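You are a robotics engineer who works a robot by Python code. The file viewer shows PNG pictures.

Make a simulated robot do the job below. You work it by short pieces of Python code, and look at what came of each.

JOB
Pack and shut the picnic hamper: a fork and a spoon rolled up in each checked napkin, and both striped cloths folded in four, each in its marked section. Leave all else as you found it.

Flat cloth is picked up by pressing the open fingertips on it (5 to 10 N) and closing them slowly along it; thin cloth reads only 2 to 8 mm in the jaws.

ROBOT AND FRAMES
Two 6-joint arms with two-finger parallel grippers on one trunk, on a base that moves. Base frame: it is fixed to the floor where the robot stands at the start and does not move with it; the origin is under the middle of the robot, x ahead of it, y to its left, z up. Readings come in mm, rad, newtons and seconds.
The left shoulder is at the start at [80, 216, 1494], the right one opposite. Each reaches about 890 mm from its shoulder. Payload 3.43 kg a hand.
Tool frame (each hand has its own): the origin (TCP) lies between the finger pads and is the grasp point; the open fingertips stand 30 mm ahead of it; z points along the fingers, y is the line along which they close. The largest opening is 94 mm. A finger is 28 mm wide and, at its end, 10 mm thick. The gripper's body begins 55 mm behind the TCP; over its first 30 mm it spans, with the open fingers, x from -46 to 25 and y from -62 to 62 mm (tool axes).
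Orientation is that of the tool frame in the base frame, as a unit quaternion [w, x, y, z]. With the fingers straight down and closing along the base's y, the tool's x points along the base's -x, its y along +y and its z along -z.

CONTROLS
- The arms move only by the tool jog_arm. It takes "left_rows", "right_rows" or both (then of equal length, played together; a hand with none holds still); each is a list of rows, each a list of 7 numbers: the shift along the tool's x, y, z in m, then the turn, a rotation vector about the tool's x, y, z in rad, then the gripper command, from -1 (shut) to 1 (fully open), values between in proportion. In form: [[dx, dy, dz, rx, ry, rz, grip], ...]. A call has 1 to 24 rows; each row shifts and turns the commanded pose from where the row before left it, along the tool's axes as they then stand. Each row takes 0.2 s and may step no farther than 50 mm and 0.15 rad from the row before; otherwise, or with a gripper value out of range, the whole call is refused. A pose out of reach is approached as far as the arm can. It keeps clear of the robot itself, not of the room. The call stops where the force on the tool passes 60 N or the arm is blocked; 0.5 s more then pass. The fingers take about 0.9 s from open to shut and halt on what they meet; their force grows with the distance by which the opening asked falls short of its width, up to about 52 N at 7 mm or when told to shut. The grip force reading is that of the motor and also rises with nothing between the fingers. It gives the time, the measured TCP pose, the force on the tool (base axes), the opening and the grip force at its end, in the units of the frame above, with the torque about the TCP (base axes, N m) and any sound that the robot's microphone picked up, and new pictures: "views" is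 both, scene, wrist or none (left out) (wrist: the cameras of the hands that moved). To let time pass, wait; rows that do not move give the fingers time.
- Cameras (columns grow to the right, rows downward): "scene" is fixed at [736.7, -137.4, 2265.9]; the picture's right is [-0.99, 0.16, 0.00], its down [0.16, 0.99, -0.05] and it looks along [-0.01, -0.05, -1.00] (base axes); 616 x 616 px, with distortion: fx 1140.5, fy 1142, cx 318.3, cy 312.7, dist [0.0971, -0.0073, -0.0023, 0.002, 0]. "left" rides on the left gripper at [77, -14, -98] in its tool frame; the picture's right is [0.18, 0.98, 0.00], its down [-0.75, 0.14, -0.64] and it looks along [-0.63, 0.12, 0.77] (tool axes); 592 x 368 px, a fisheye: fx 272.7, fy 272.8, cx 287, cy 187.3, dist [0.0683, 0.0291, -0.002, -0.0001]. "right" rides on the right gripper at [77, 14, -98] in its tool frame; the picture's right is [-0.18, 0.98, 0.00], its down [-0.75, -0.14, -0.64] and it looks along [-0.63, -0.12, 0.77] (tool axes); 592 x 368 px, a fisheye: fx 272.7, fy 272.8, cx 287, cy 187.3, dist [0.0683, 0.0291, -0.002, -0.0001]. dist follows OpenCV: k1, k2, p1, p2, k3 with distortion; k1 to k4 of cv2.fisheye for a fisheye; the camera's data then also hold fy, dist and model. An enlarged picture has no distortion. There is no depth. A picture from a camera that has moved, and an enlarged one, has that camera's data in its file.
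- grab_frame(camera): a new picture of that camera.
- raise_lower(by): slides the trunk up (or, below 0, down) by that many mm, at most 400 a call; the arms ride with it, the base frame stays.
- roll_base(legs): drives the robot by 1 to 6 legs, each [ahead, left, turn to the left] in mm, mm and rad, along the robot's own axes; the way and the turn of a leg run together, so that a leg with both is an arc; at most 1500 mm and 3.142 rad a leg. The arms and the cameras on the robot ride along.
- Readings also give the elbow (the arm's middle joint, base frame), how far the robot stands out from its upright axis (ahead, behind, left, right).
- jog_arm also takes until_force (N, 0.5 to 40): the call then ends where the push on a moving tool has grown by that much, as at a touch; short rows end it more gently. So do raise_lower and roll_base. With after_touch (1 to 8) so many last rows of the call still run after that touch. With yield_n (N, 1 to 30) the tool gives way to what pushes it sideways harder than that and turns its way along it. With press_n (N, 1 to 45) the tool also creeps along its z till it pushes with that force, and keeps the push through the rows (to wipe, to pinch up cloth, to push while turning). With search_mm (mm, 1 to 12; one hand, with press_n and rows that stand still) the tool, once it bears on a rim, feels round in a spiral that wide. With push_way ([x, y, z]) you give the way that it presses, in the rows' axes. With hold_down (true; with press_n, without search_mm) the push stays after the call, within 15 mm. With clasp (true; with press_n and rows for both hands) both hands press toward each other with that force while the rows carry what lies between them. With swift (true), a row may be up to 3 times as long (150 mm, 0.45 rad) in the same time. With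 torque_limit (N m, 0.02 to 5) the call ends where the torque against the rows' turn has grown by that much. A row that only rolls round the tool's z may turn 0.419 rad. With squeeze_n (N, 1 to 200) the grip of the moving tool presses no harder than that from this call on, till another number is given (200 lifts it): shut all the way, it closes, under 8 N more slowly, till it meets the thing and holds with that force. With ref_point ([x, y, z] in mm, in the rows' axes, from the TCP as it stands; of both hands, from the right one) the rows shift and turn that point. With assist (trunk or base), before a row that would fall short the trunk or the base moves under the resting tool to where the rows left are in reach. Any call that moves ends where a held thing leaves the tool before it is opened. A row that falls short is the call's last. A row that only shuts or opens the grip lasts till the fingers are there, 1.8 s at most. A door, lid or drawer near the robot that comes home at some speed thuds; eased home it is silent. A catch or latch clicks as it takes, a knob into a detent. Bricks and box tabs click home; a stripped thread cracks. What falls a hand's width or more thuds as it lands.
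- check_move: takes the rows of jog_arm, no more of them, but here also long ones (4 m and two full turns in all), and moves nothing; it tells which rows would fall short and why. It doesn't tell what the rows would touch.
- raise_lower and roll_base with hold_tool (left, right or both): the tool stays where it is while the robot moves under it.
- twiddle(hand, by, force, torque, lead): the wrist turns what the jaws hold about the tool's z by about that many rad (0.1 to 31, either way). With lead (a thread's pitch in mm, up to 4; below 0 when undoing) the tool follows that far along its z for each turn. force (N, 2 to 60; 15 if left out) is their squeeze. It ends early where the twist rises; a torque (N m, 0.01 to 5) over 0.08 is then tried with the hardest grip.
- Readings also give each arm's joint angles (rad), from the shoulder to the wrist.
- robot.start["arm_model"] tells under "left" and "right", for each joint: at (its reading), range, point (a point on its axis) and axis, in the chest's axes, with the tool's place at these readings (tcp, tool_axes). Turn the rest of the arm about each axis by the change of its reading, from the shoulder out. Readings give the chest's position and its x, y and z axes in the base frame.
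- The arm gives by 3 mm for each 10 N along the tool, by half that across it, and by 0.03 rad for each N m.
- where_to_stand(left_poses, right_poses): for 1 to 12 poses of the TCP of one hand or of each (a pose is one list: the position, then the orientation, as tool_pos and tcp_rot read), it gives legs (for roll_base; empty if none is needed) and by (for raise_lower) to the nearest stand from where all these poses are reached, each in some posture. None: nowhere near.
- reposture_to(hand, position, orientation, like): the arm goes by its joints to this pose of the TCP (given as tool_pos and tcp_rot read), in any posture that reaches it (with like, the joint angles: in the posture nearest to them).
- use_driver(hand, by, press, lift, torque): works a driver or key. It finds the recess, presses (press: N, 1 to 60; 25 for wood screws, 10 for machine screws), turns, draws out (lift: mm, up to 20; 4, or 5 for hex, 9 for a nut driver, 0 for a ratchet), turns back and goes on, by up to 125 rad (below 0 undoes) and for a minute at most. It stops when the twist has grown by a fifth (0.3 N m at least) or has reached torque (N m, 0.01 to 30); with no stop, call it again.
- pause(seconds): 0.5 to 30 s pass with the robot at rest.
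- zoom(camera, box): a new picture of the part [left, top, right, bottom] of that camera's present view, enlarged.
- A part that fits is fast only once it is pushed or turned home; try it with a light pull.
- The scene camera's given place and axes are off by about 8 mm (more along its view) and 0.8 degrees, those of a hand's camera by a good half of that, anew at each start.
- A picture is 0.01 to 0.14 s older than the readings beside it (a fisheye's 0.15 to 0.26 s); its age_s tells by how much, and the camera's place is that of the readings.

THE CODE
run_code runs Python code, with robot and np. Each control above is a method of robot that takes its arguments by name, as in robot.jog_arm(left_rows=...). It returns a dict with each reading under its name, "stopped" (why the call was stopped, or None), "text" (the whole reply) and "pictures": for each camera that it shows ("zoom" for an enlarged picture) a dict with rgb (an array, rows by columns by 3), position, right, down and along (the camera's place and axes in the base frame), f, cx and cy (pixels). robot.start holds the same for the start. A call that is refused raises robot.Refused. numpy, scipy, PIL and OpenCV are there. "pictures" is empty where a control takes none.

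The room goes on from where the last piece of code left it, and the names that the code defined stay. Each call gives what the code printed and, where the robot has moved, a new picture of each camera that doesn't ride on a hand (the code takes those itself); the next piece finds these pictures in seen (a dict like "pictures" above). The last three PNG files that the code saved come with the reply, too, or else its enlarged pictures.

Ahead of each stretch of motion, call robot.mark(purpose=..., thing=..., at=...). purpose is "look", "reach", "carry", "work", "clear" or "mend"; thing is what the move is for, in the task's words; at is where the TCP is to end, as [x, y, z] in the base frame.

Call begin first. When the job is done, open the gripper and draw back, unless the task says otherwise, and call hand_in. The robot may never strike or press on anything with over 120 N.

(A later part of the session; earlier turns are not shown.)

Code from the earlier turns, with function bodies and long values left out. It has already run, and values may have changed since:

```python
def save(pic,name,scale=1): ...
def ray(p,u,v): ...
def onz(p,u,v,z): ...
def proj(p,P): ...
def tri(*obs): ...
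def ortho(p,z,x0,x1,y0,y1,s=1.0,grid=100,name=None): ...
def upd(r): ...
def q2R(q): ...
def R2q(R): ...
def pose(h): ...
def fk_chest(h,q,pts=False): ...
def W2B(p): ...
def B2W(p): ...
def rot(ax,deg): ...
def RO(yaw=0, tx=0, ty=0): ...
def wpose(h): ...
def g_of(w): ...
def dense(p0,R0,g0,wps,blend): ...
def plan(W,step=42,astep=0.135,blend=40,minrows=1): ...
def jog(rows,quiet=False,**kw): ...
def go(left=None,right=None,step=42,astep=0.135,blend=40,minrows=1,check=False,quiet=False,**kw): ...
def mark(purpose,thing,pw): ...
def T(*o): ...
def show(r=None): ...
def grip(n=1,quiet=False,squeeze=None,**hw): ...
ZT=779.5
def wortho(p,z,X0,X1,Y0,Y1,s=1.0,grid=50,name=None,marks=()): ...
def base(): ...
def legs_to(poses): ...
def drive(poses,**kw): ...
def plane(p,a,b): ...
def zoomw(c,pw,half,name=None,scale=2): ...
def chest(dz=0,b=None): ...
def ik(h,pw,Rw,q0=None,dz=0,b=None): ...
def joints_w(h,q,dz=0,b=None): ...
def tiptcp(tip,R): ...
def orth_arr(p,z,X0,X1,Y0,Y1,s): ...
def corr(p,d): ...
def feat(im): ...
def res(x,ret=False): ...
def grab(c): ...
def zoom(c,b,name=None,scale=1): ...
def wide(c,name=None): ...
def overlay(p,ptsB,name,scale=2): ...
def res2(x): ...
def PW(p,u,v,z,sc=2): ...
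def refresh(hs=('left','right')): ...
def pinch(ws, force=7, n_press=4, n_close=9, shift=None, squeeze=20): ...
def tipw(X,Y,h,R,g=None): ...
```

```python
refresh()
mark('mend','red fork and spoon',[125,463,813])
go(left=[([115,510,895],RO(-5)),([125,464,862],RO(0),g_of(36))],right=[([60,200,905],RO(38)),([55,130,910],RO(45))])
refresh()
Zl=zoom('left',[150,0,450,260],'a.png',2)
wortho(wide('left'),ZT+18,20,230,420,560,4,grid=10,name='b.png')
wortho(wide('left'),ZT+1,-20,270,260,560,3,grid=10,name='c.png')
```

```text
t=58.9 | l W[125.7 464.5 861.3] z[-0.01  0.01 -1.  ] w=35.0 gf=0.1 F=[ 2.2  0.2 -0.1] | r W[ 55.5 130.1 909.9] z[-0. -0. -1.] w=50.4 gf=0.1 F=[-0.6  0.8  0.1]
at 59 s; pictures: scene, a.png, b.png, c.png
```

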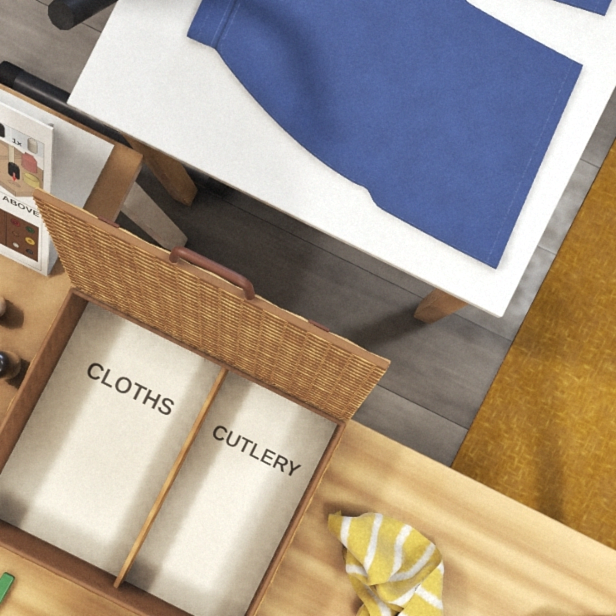

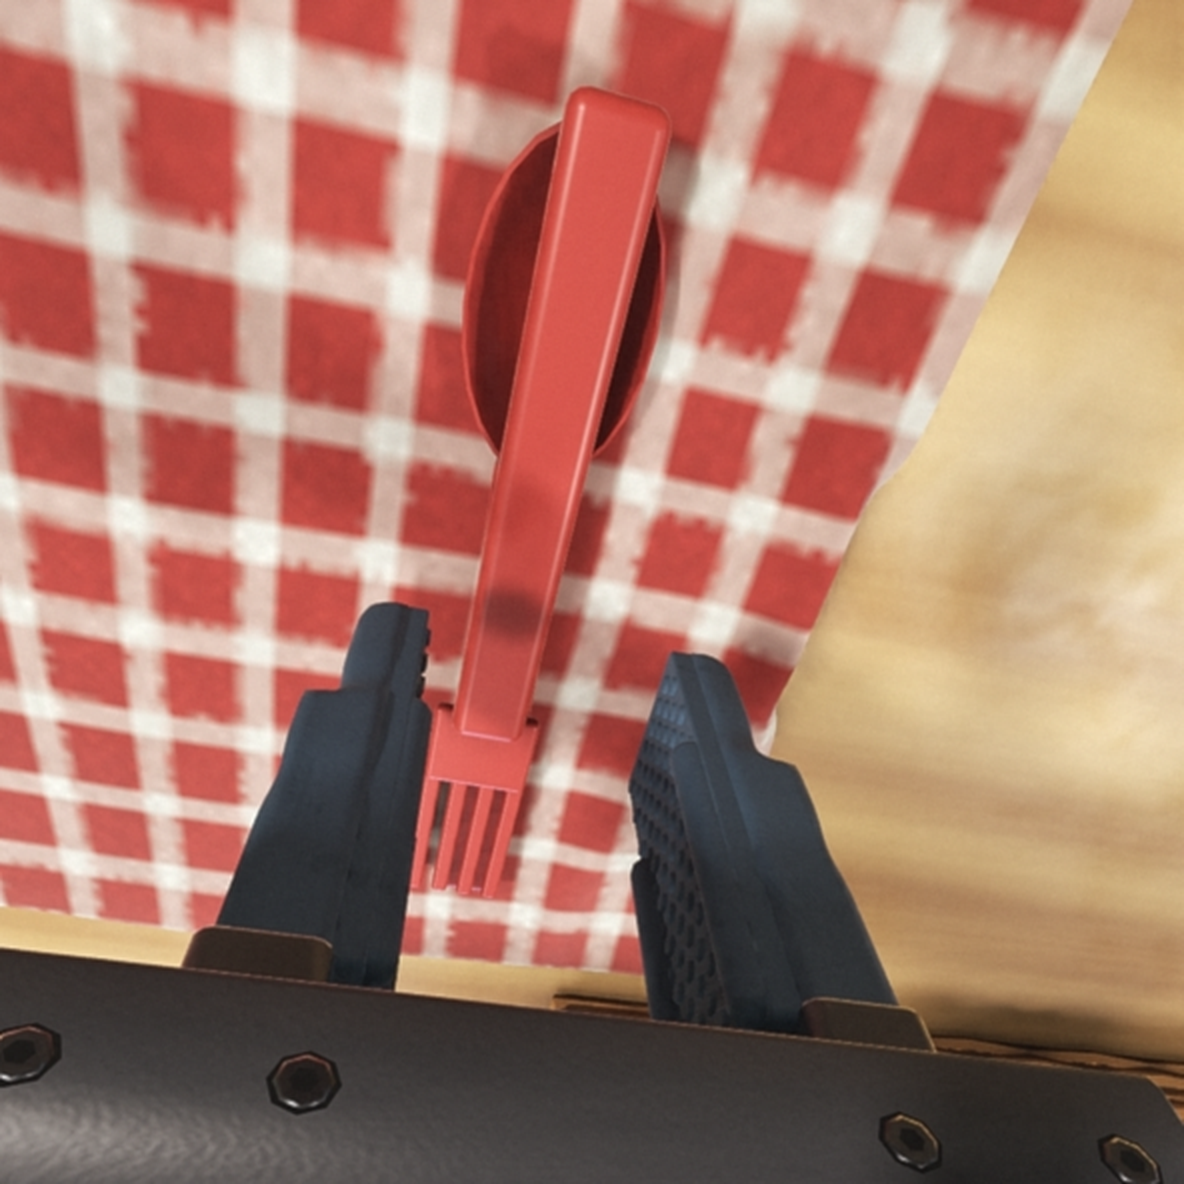

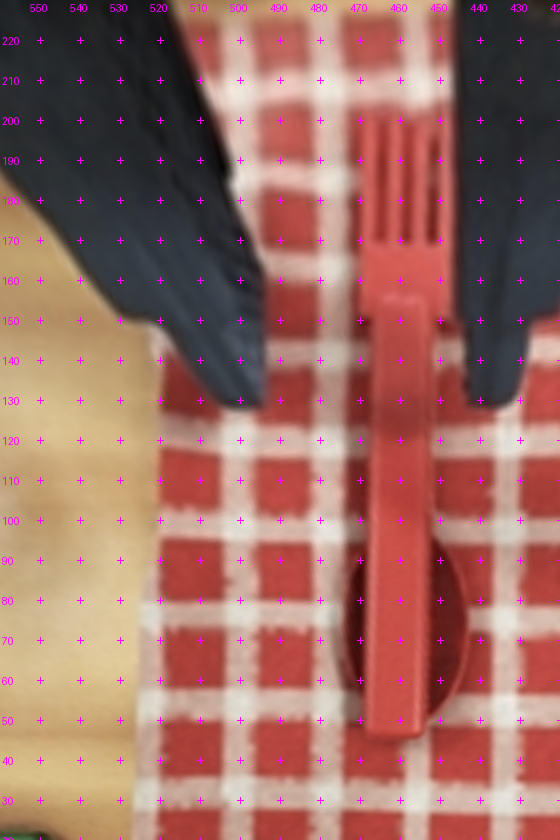

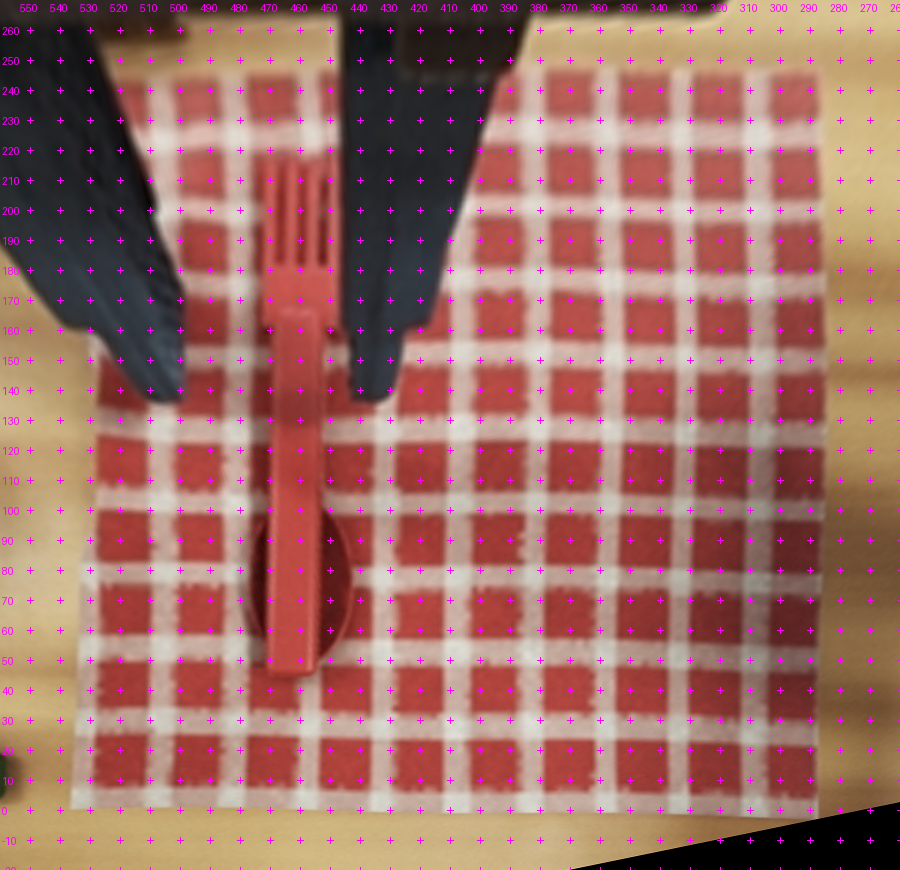

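```python
go(left=[([124,459.5,835],RO(0)),([124,459.5,814],RO(0))],step=16,quiet=True)
grip(left=0,squeeze=15)
refresh()
mark('mend','red fork and spoon',[124,510,814.5])
go(left=[([124,463,826],RO(0)),([124,507,826],RO(0)),([124,510,814.3],RO(0))],step=12,blend=8,quiet=True)
grip(left=28)
mark('reach','red checked napkin',[122,288,811])
go(left=[([124,510,852],RO(0)),([122,300,865],RO(0),g_of(40)),([122,288,845],RO(0))],step=35,blend=20)
refresh()
Lw=wide('left','a.png')
wortho(Lw,ZT+1,-20,270,220,560,3,grid=10,name='c.png')
zoomw('left',[124,510,790],100,'b.png')
```

```text
t=62.1 | l W[124.3 460.2 814.1] z[ 0.01  0.   -1.  ] w=15.7 gf=8.8 F=[-0.5  0.3  0. ] | r W[ 55.4 130.2 909.9] z[-0. -0. -1.] w=50.4 gf=0.0 F=[-0.6  0.8  0. ] 
   {'left_mean force': [0.46, 0.23, -0.15], 'right_mean force': [1.01, 0.02, 0.07]}
t=64.2 | l W[124.2 510.2 815.1] z[-0. -0. -1.] w=27.6 gf=0.1 F=[-0.3 -1.   0. ] | r W[ 55.5 130.2 909.9] z[-0. -0. -1.] w=50.4 gf=0.1 F=[-0.6  0.9  0.1] 
   {'left_mean force': [-0.25, 0.33, 0.35], 'right_mean force': [1.04, -0.01, 0.12]}
t=66.7 | l W[121.6 287.7 844.9] z[-0.01  0.01 -1.  ] w=40.6 gf=0.0 F=[0.6 0.2 0.8] | r W[ 55.5 130.1 909.8] z[-0. -0. -1.] w=50.4 gf=0.0 F=[-0.5 -0.2 -0.3]
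at 67 s; pictures: scene, a.png, c.png, b.png
```

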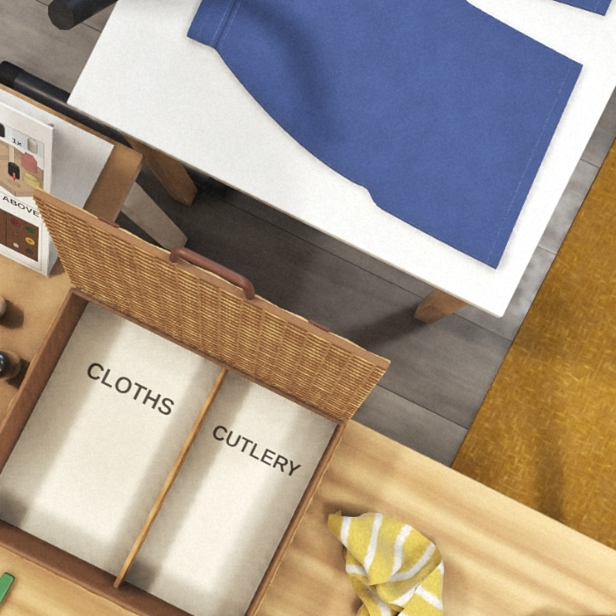

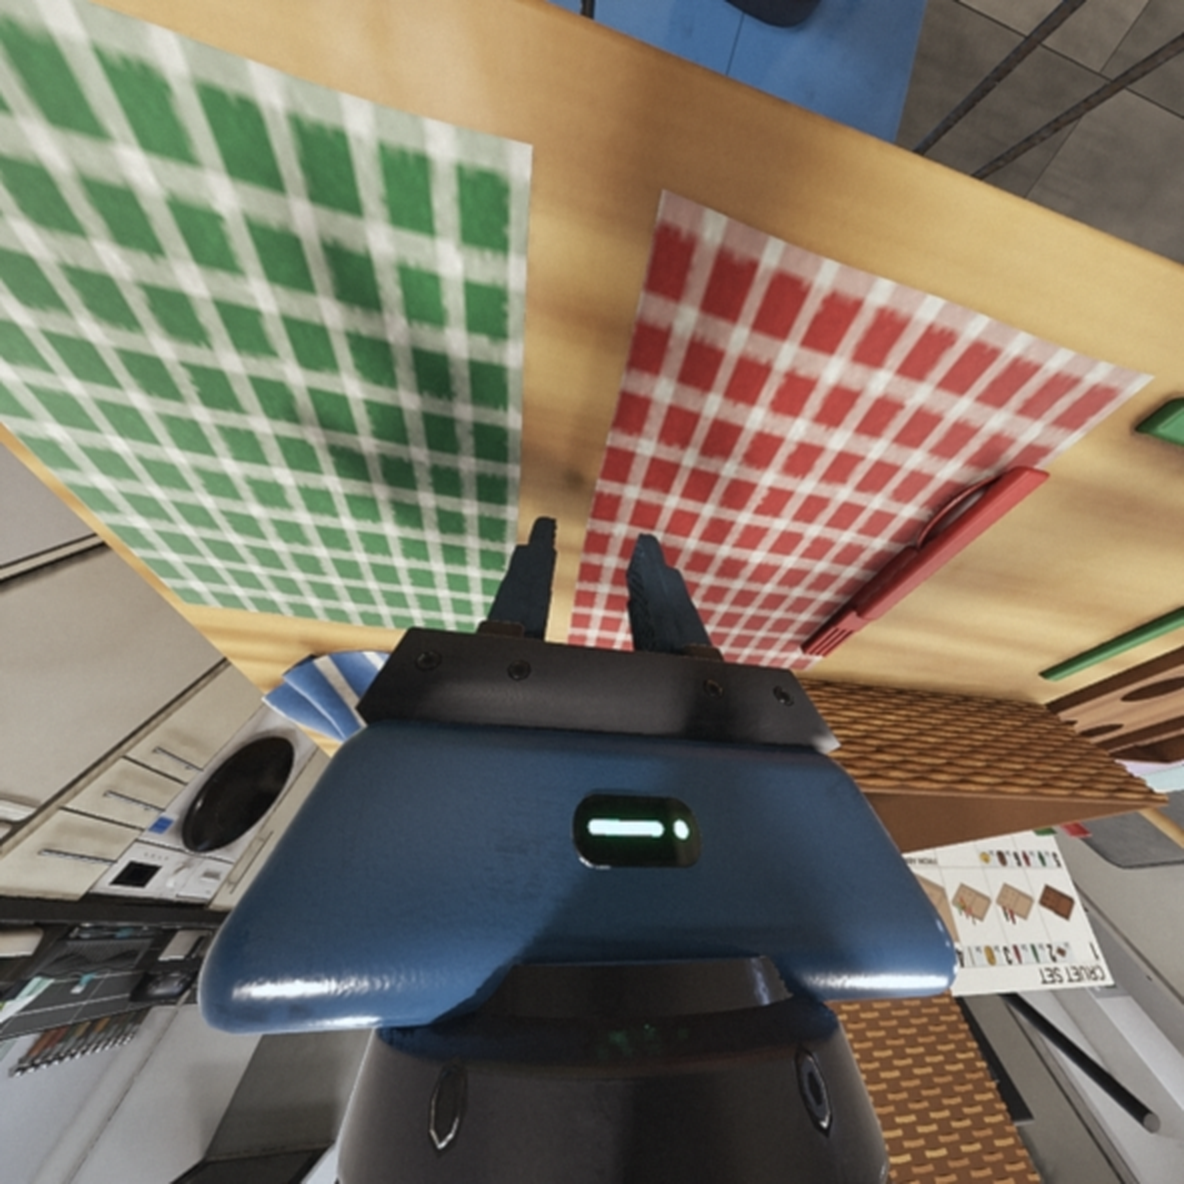

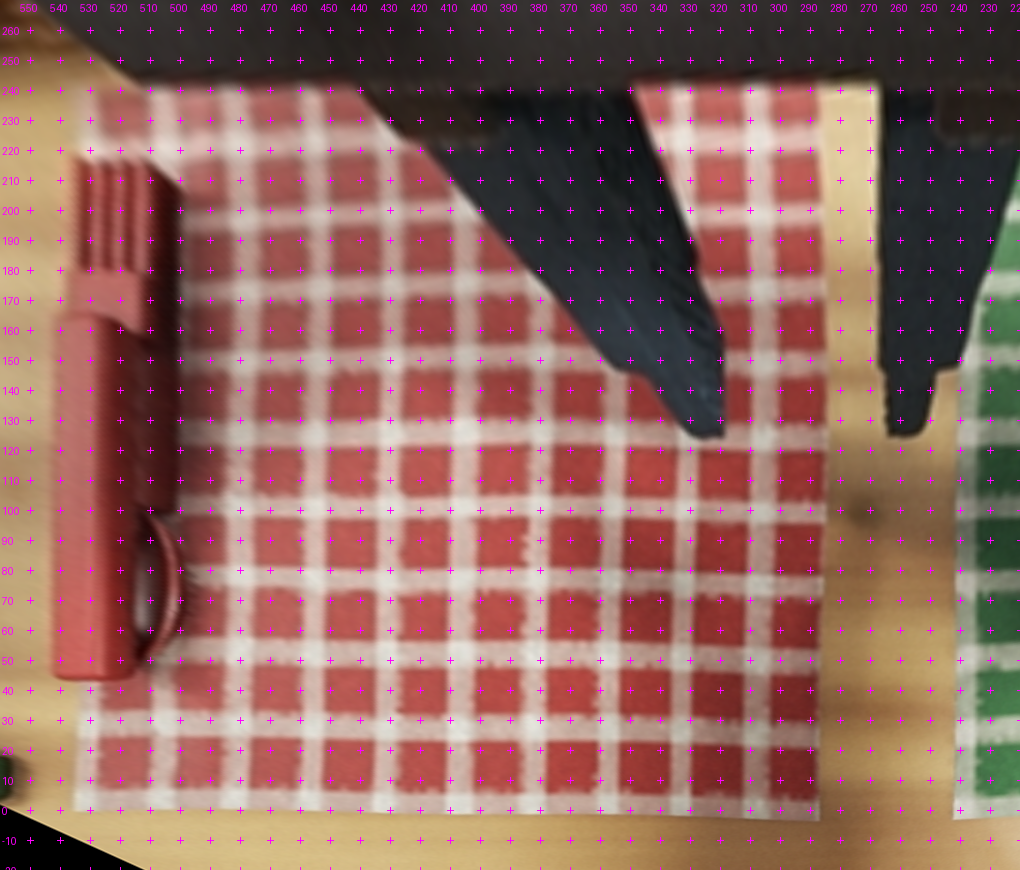

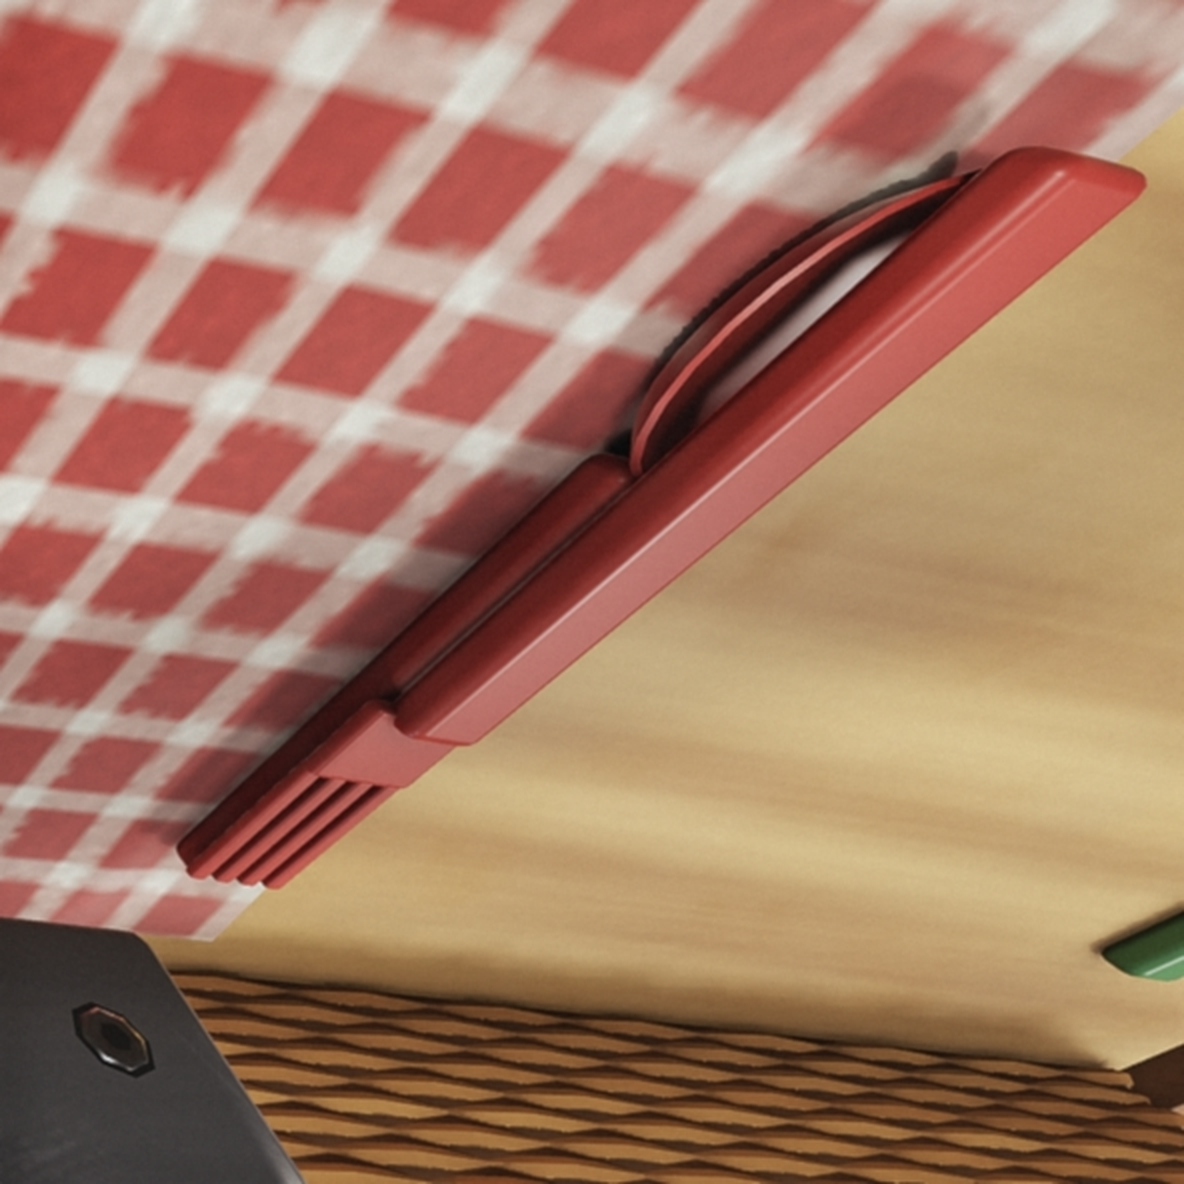

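```python
go(left=[([122,286.5,812.5],RO(0),g_of(40))],step=16,quiet=True)
pinch({'left':40},n_press=3,n_close=6)
refresh()
mark('work','red checked napkin',[122,648,825])
go(left=[tipw(122,302,54,RO(0)),tipw(122,360,124,RO(0)),tipw(122,440,164,RO(0)),tipw(122,520,164,RO(0))],step=20)
refresh()
wide('left','a.png'); zoomw('right',[122,480,850],220,'b.png')
```

```text
t=73.0 | l W[122.8 286.1 811. ] z[ 0.  0. -1.] w=1.8 gf=27.8 F=[-0.4  0.1  7.6] | r W[ 55.  130.4 910.1] z[-0.   -0.01 -1.  ] w=50.4 gf=0.2 F=[-0.5 -0.3 -0.5] 
   {'left_mean force': [0.44, -0.22, 6.47], 'right_mean force': [0.0, 0.61, -0.53]}
t=76.6 | l W[121.8 521.6 971.2] z[-0. -0. -1.] w=1.8 gf=27.4 F=[ 0.7 -1.  -1.9] | r W[ 55.4 130.4 910. ] z[-0. -0. -1.] w=50.4 gf=0.0 F=[-0.8 -0.1 -0.1]
at 78 s; pictures: scene, a.png, b.png
```

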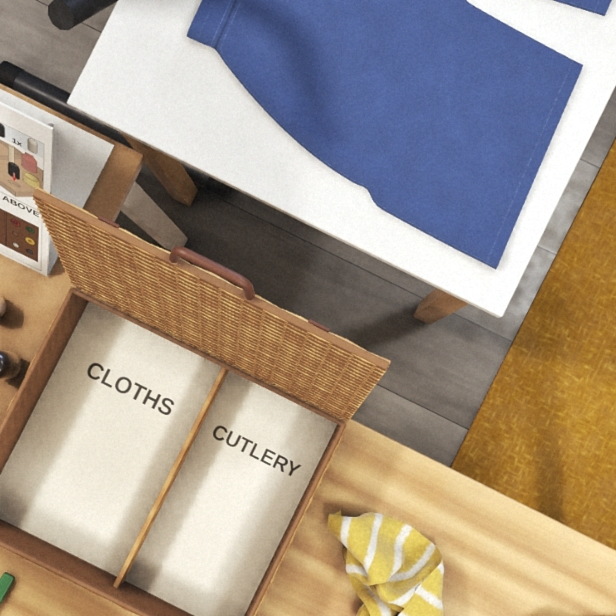

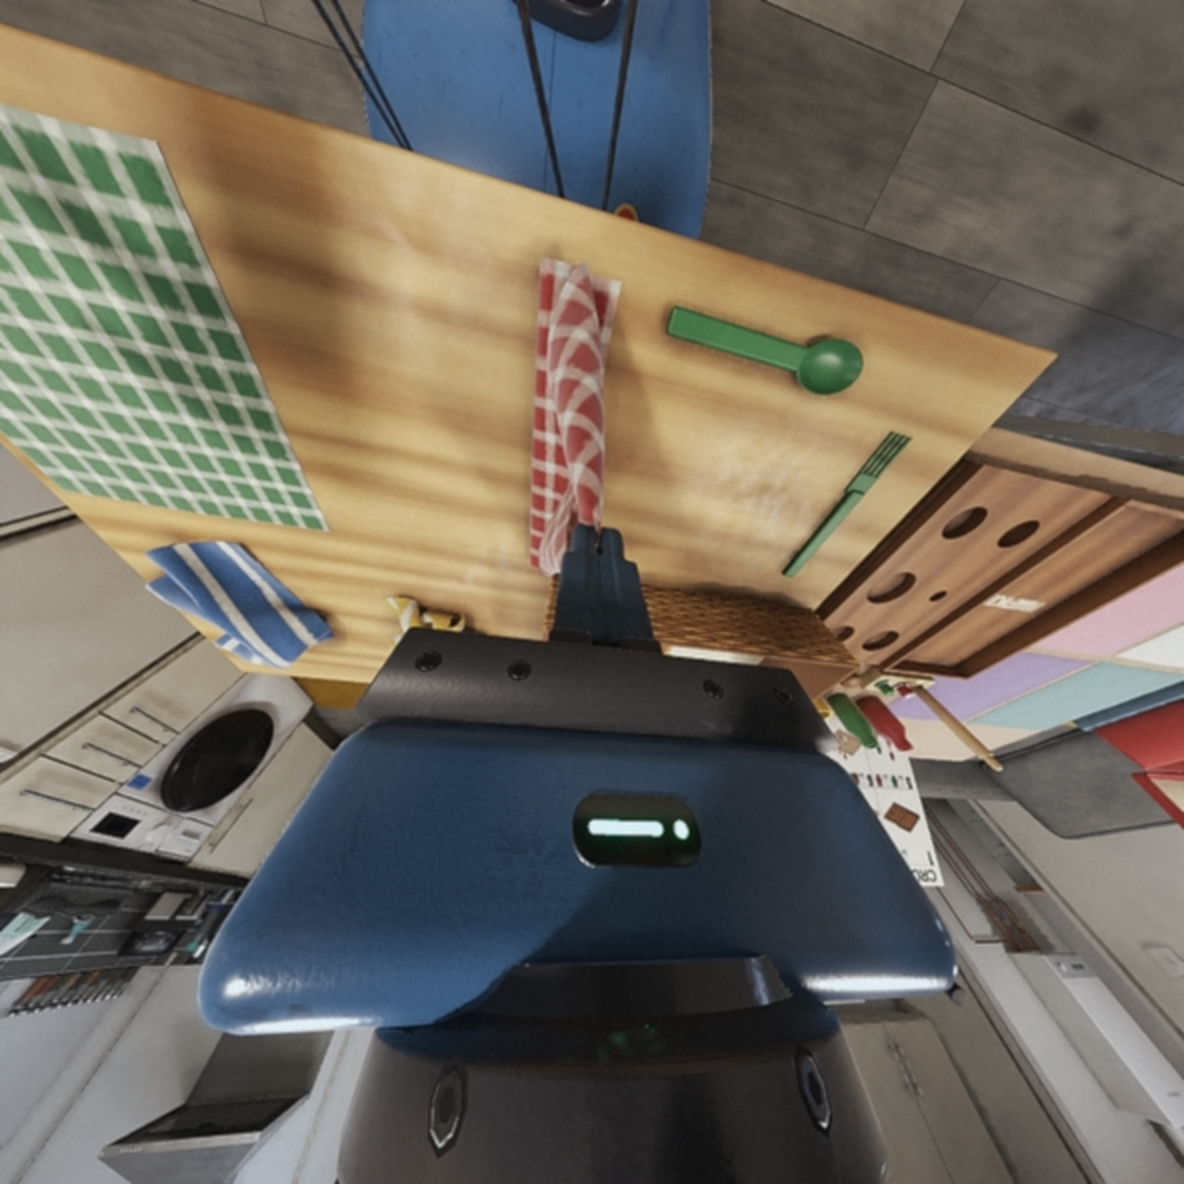

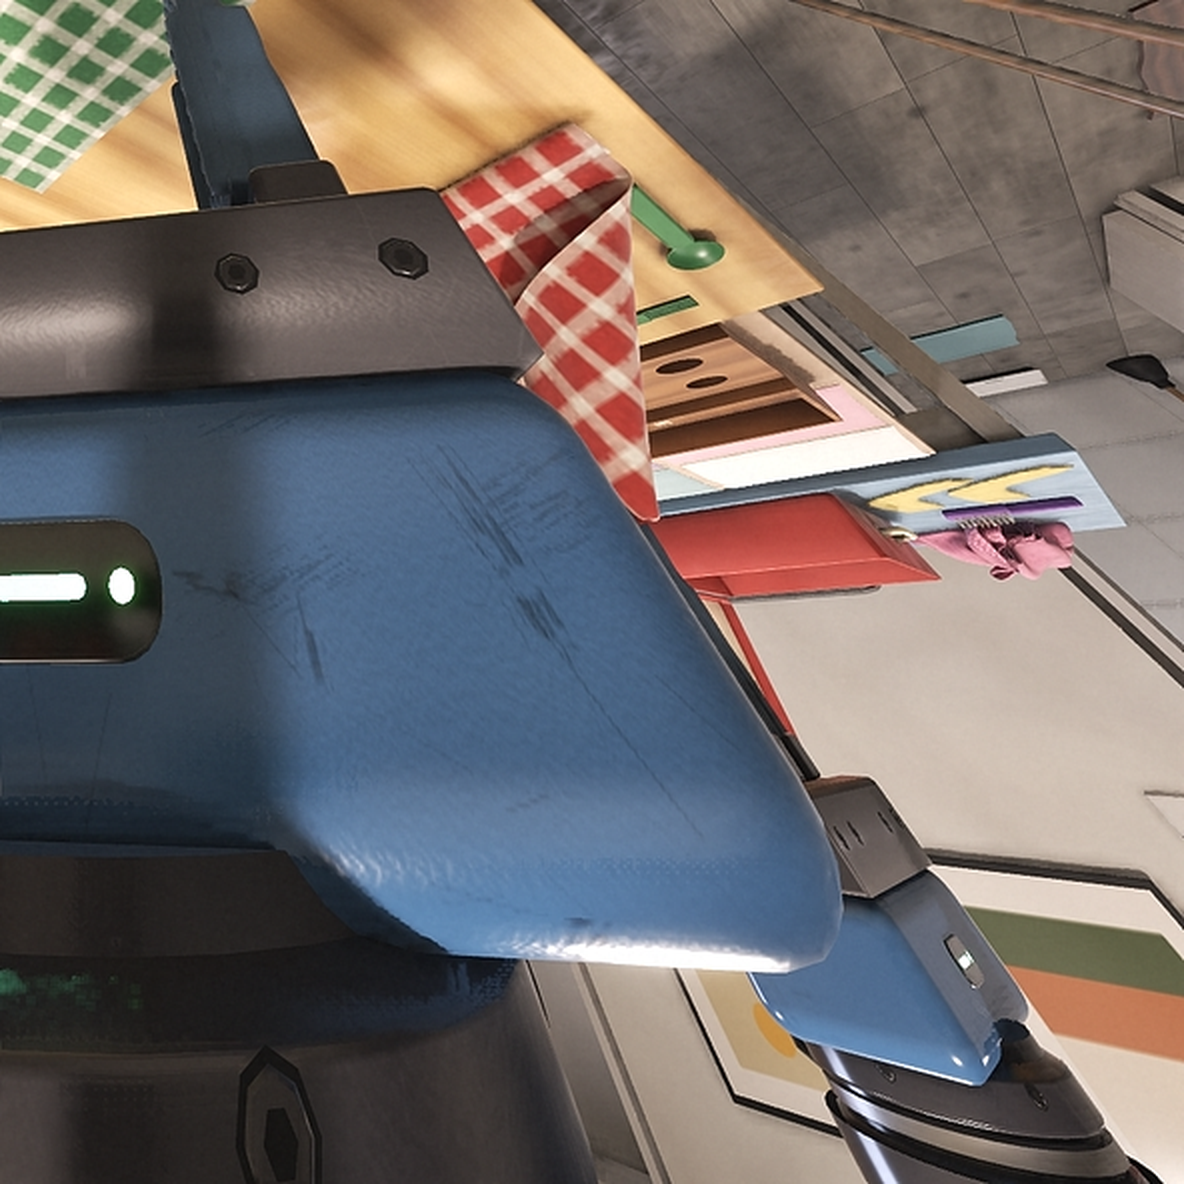

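```python
go(left=[tipw(122,590,118,RO(0)),tipw(122,632,60,RO(0)),tipw(122,645,25,RO(0))],step=16)
refresh()
Lw=wide('left','a.png'); zoomw('right',[122,520,790],150,'b.png')
wortho(Lw,ZT+10,-30,270,400,720,3,grid=10,name='c.png')
```

```text
t=80.8 | l W[122.2 645.6 835.9] z[-0.01  0.   -1.  ] w=1.8 gf=28.0 F=[-0.5 -1.5 -2.2] | r W[ 55.5 130.1 909.9] z[-0. -0. -1.] w=50.4 gf=0.0 F=[-0.7 -0.  -0.1]
at 81 s; pictures: scene, a.png, b.png, c.png
```

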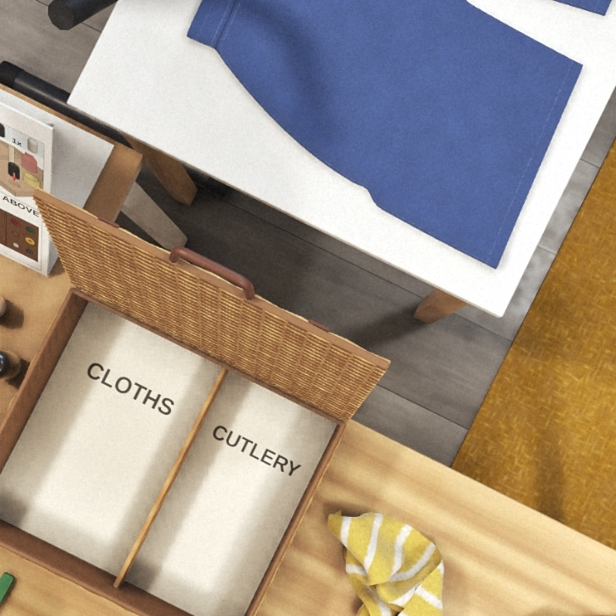

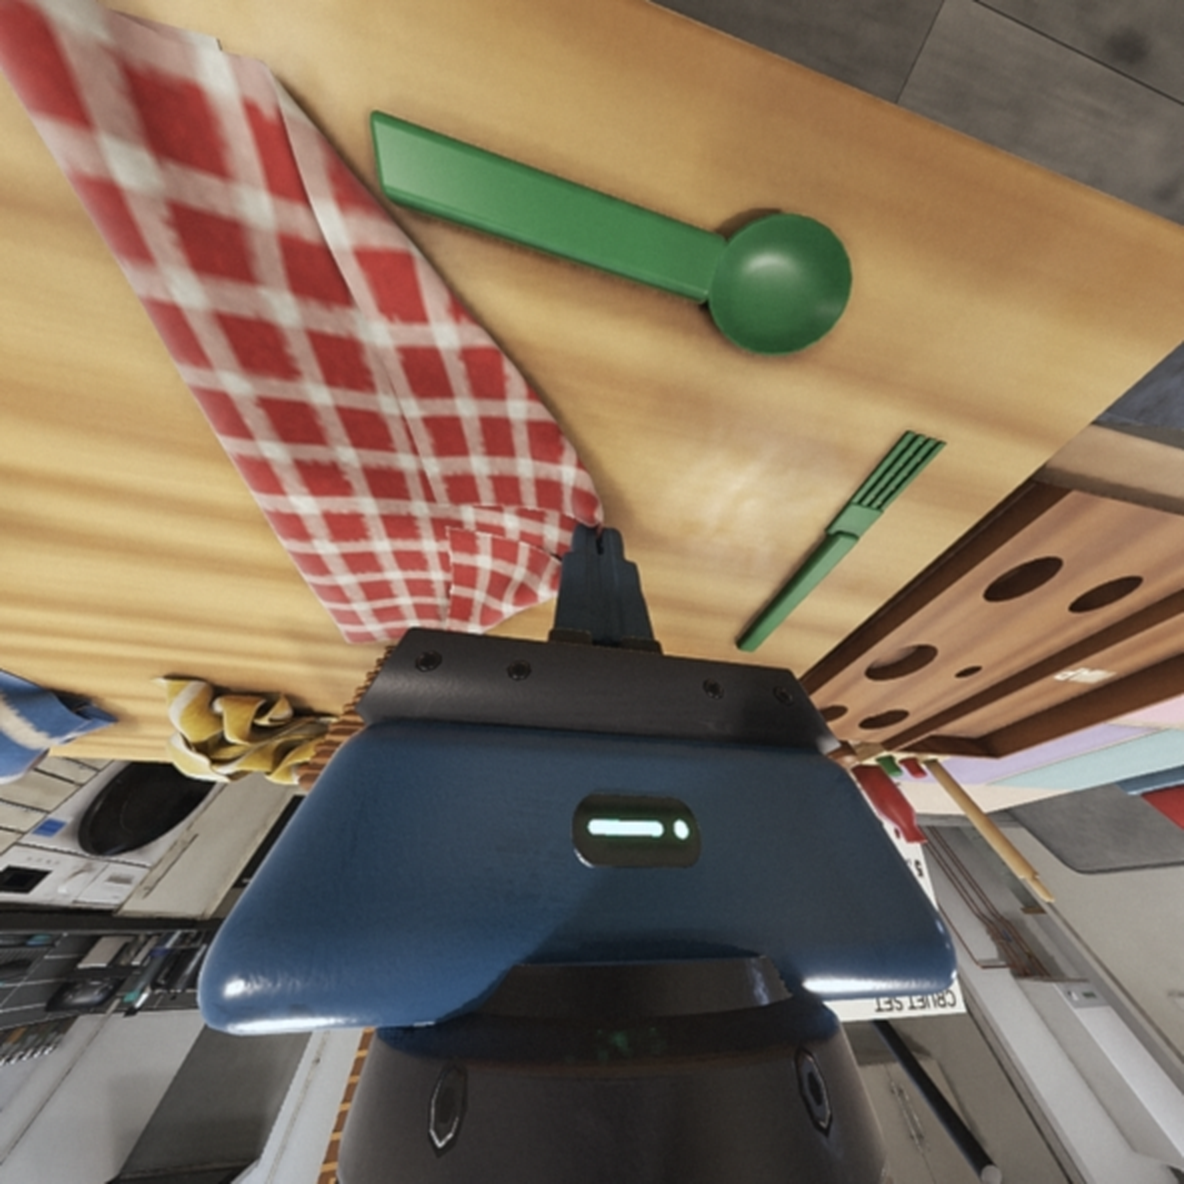

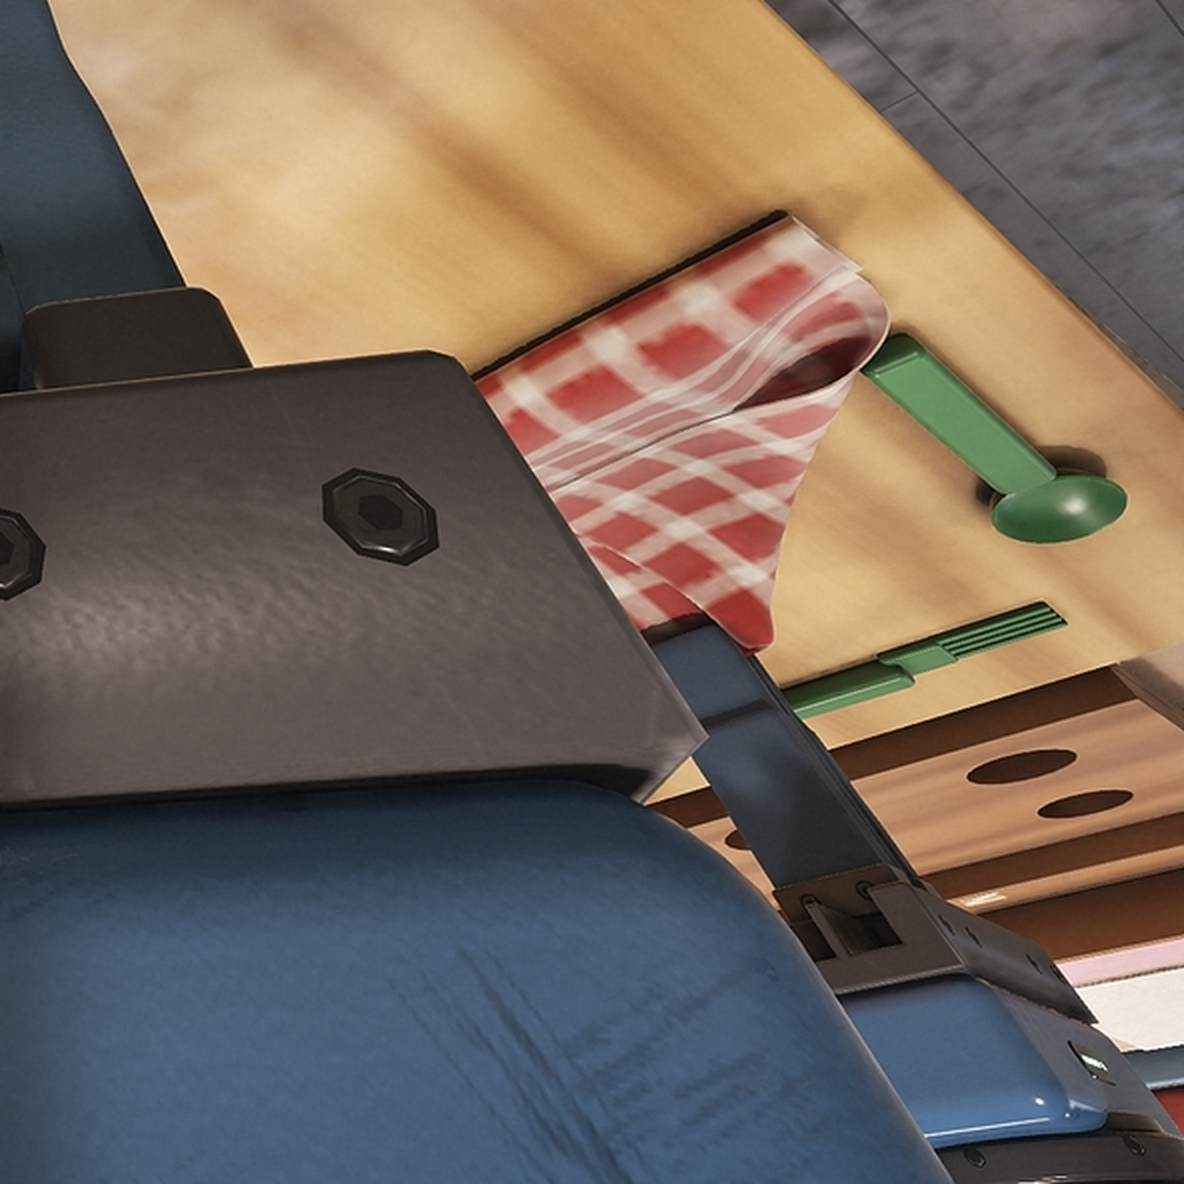

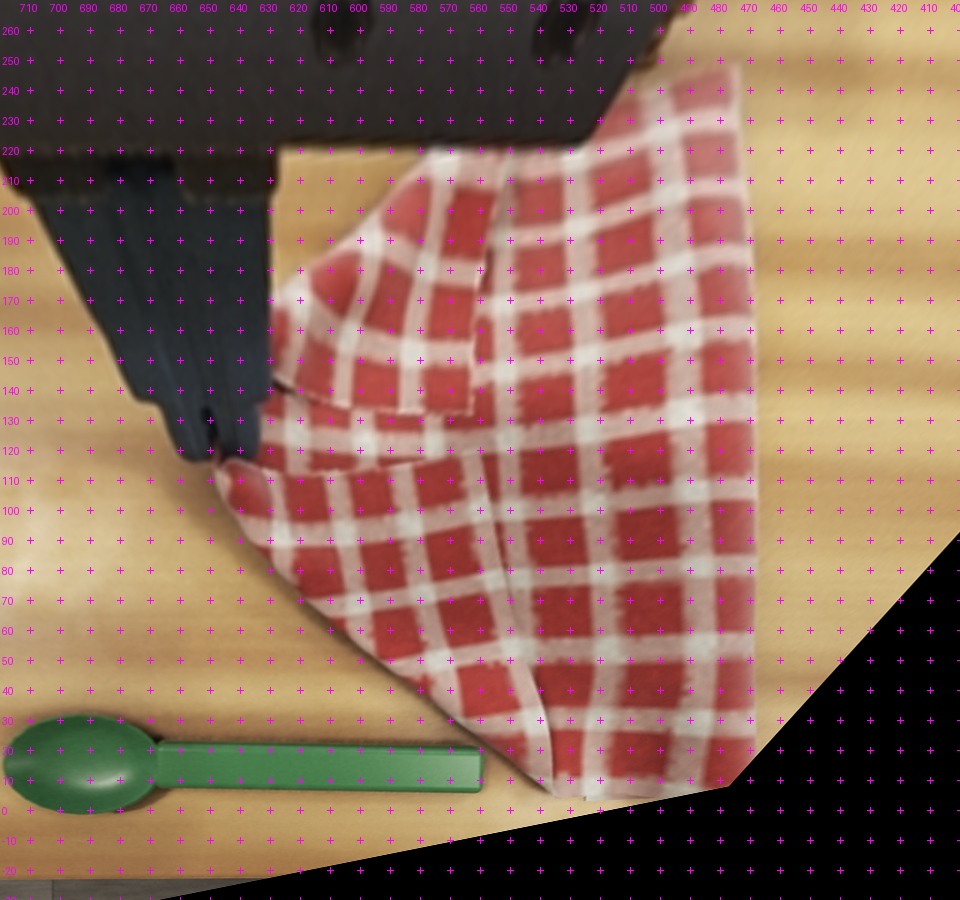

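```python
go(left=[tipw(122,647,10,RO(0))],step=10,quiet=True)
grip(left=12,quiet=True)
mark('reach','red napkin roll',[124,497,812])
go(left=[tipw(122,668,10,RO(0)),tipw(122,668,50,RO(0)),([124,520,885],RO(0),g_of(60)),([124,497,872],RO(0))],step=30,blend=20)
refresh()
Lw=wide('left'); zoom('left',[130,0,470,260],'a.png',2); zoomw('right',[122,520,790],150,'b.png')
wortho(Lw,ZT+12,-30,270,400,720,3,grid=10,name='c.png')
```

```text
t=84.6 | l W[125.1 496.7 871.8] z[ 0. -0. -1.] w=59.8 gf=0.1 F=[ 0.   0.  -1.8] | r W[ 55.7 130.3 909.8] z[-0. -0. -1.] w=50.4 gf=0.0 F=[-1.   0.  -0.4]
at 85 s; pictures: scene, a.png, b.png, c.png
```

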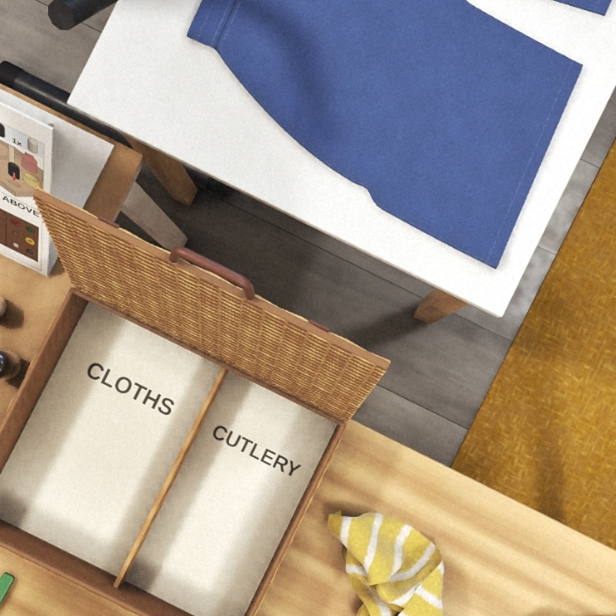

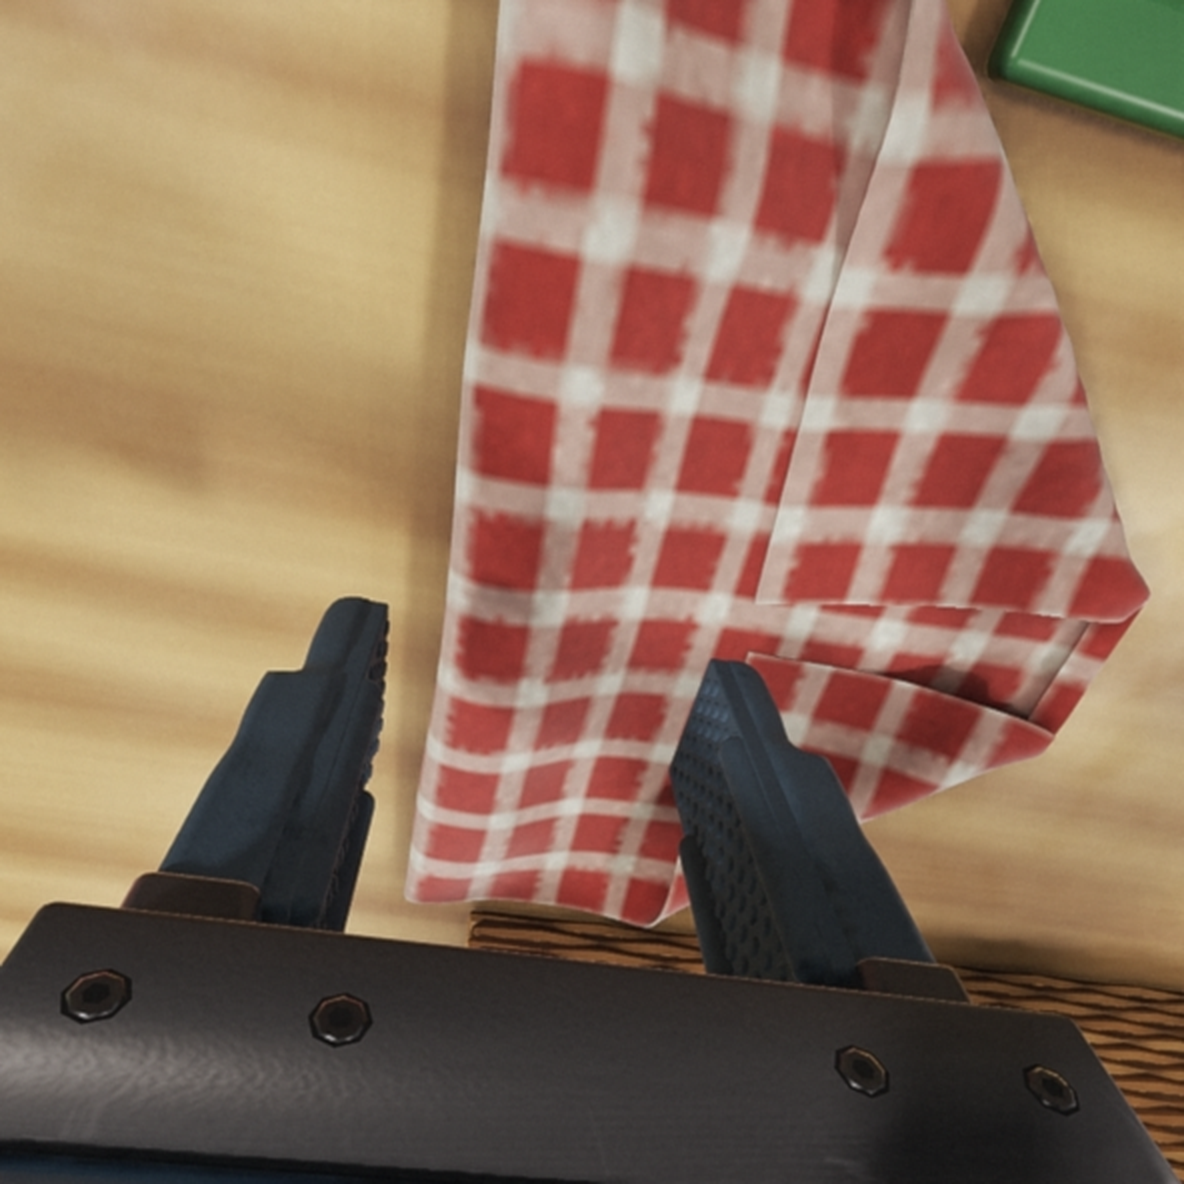

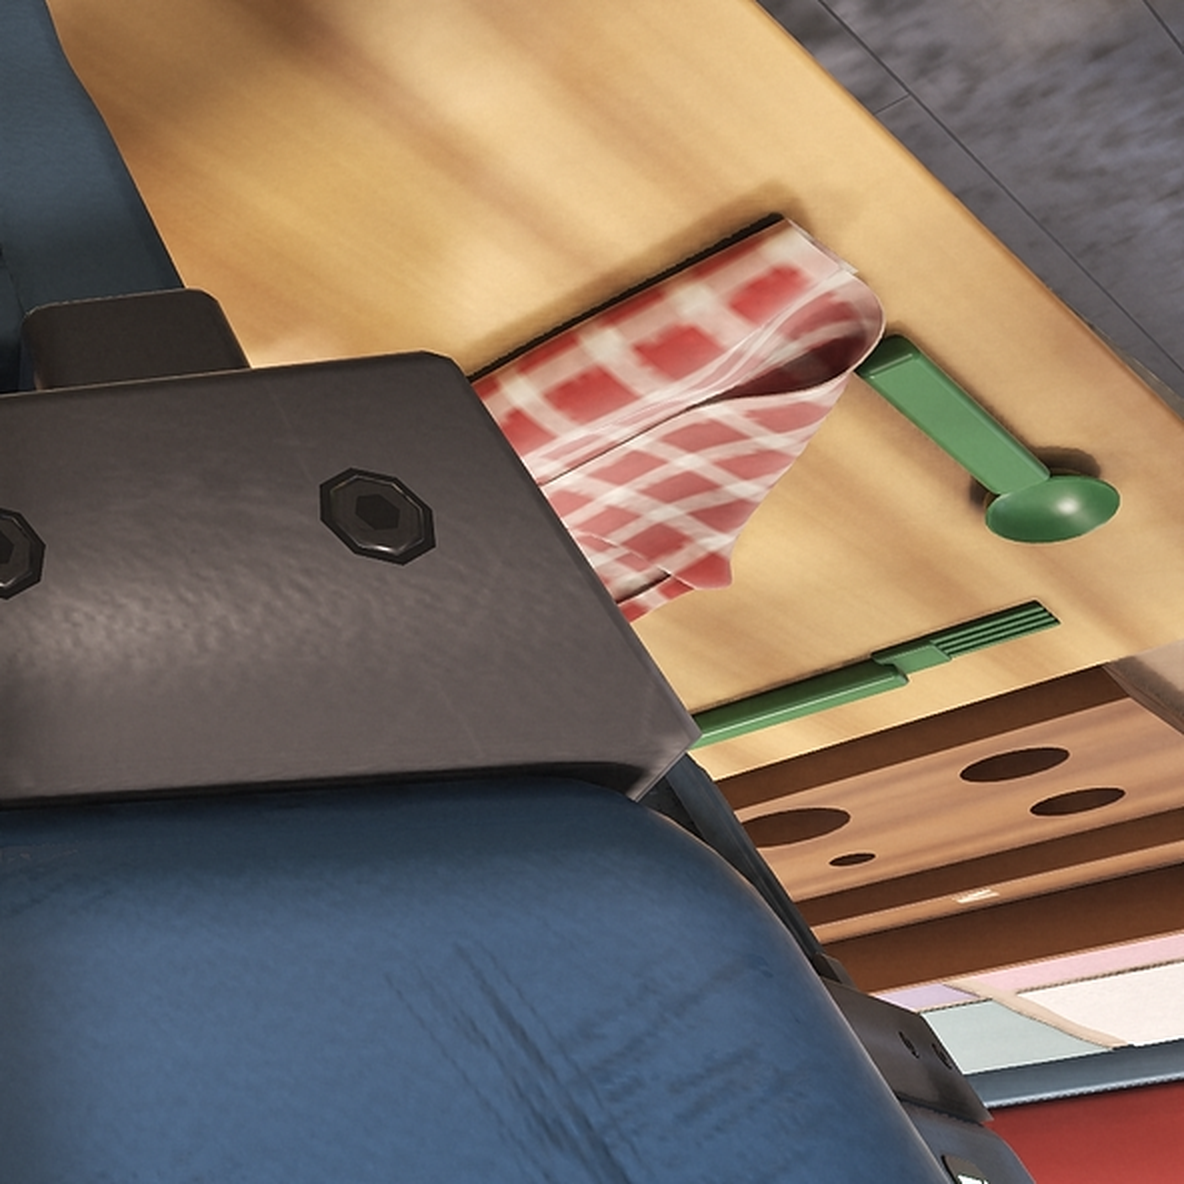

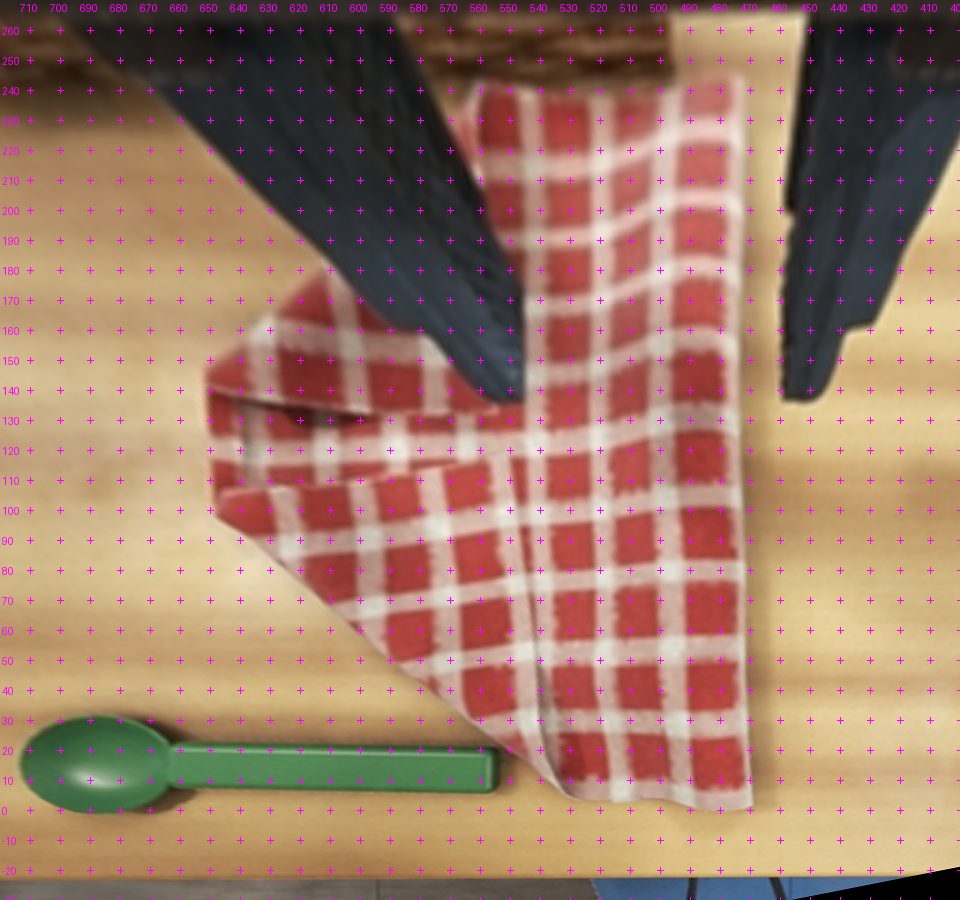

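```python
go(left=[([124,493,835],RO(0),g_of(56)),([124,493,813],RO(0),g_of(56))],step=14,quiet=True)
rows={'left':[[0,0,0,0,0,0,g_of(56)]]*3+[[0,0,0,0,0,0,g_of(w)] for w in (46,36,27)]+[[0,0,0,0,0,0,-1.]]*2}
jog(rows,press_n=4,squeeze_n=18)
refresh()
zoom('left',[130,0,470,260],'a.png',2); wide('left','b.png')
```

```text
t=95.2 | l W[123.5 492.9 811. ] z[-0.    0.01 -1.  ] w=18.5 gf=14.5 F=[-1.8  0.7  3.7] | r W[ 55.3 130.2 909.8] z[-0. -0. -1.] w=50.4 gf=0.0 F=[-1.1  0.1 -0.4] 
   {'left_mean force': [0.28, -0.57, 3.59], 'right_mean force': [0.63, 0.81, -0.38]}
at 95 s; pictures: scene, a.png, b.png
```

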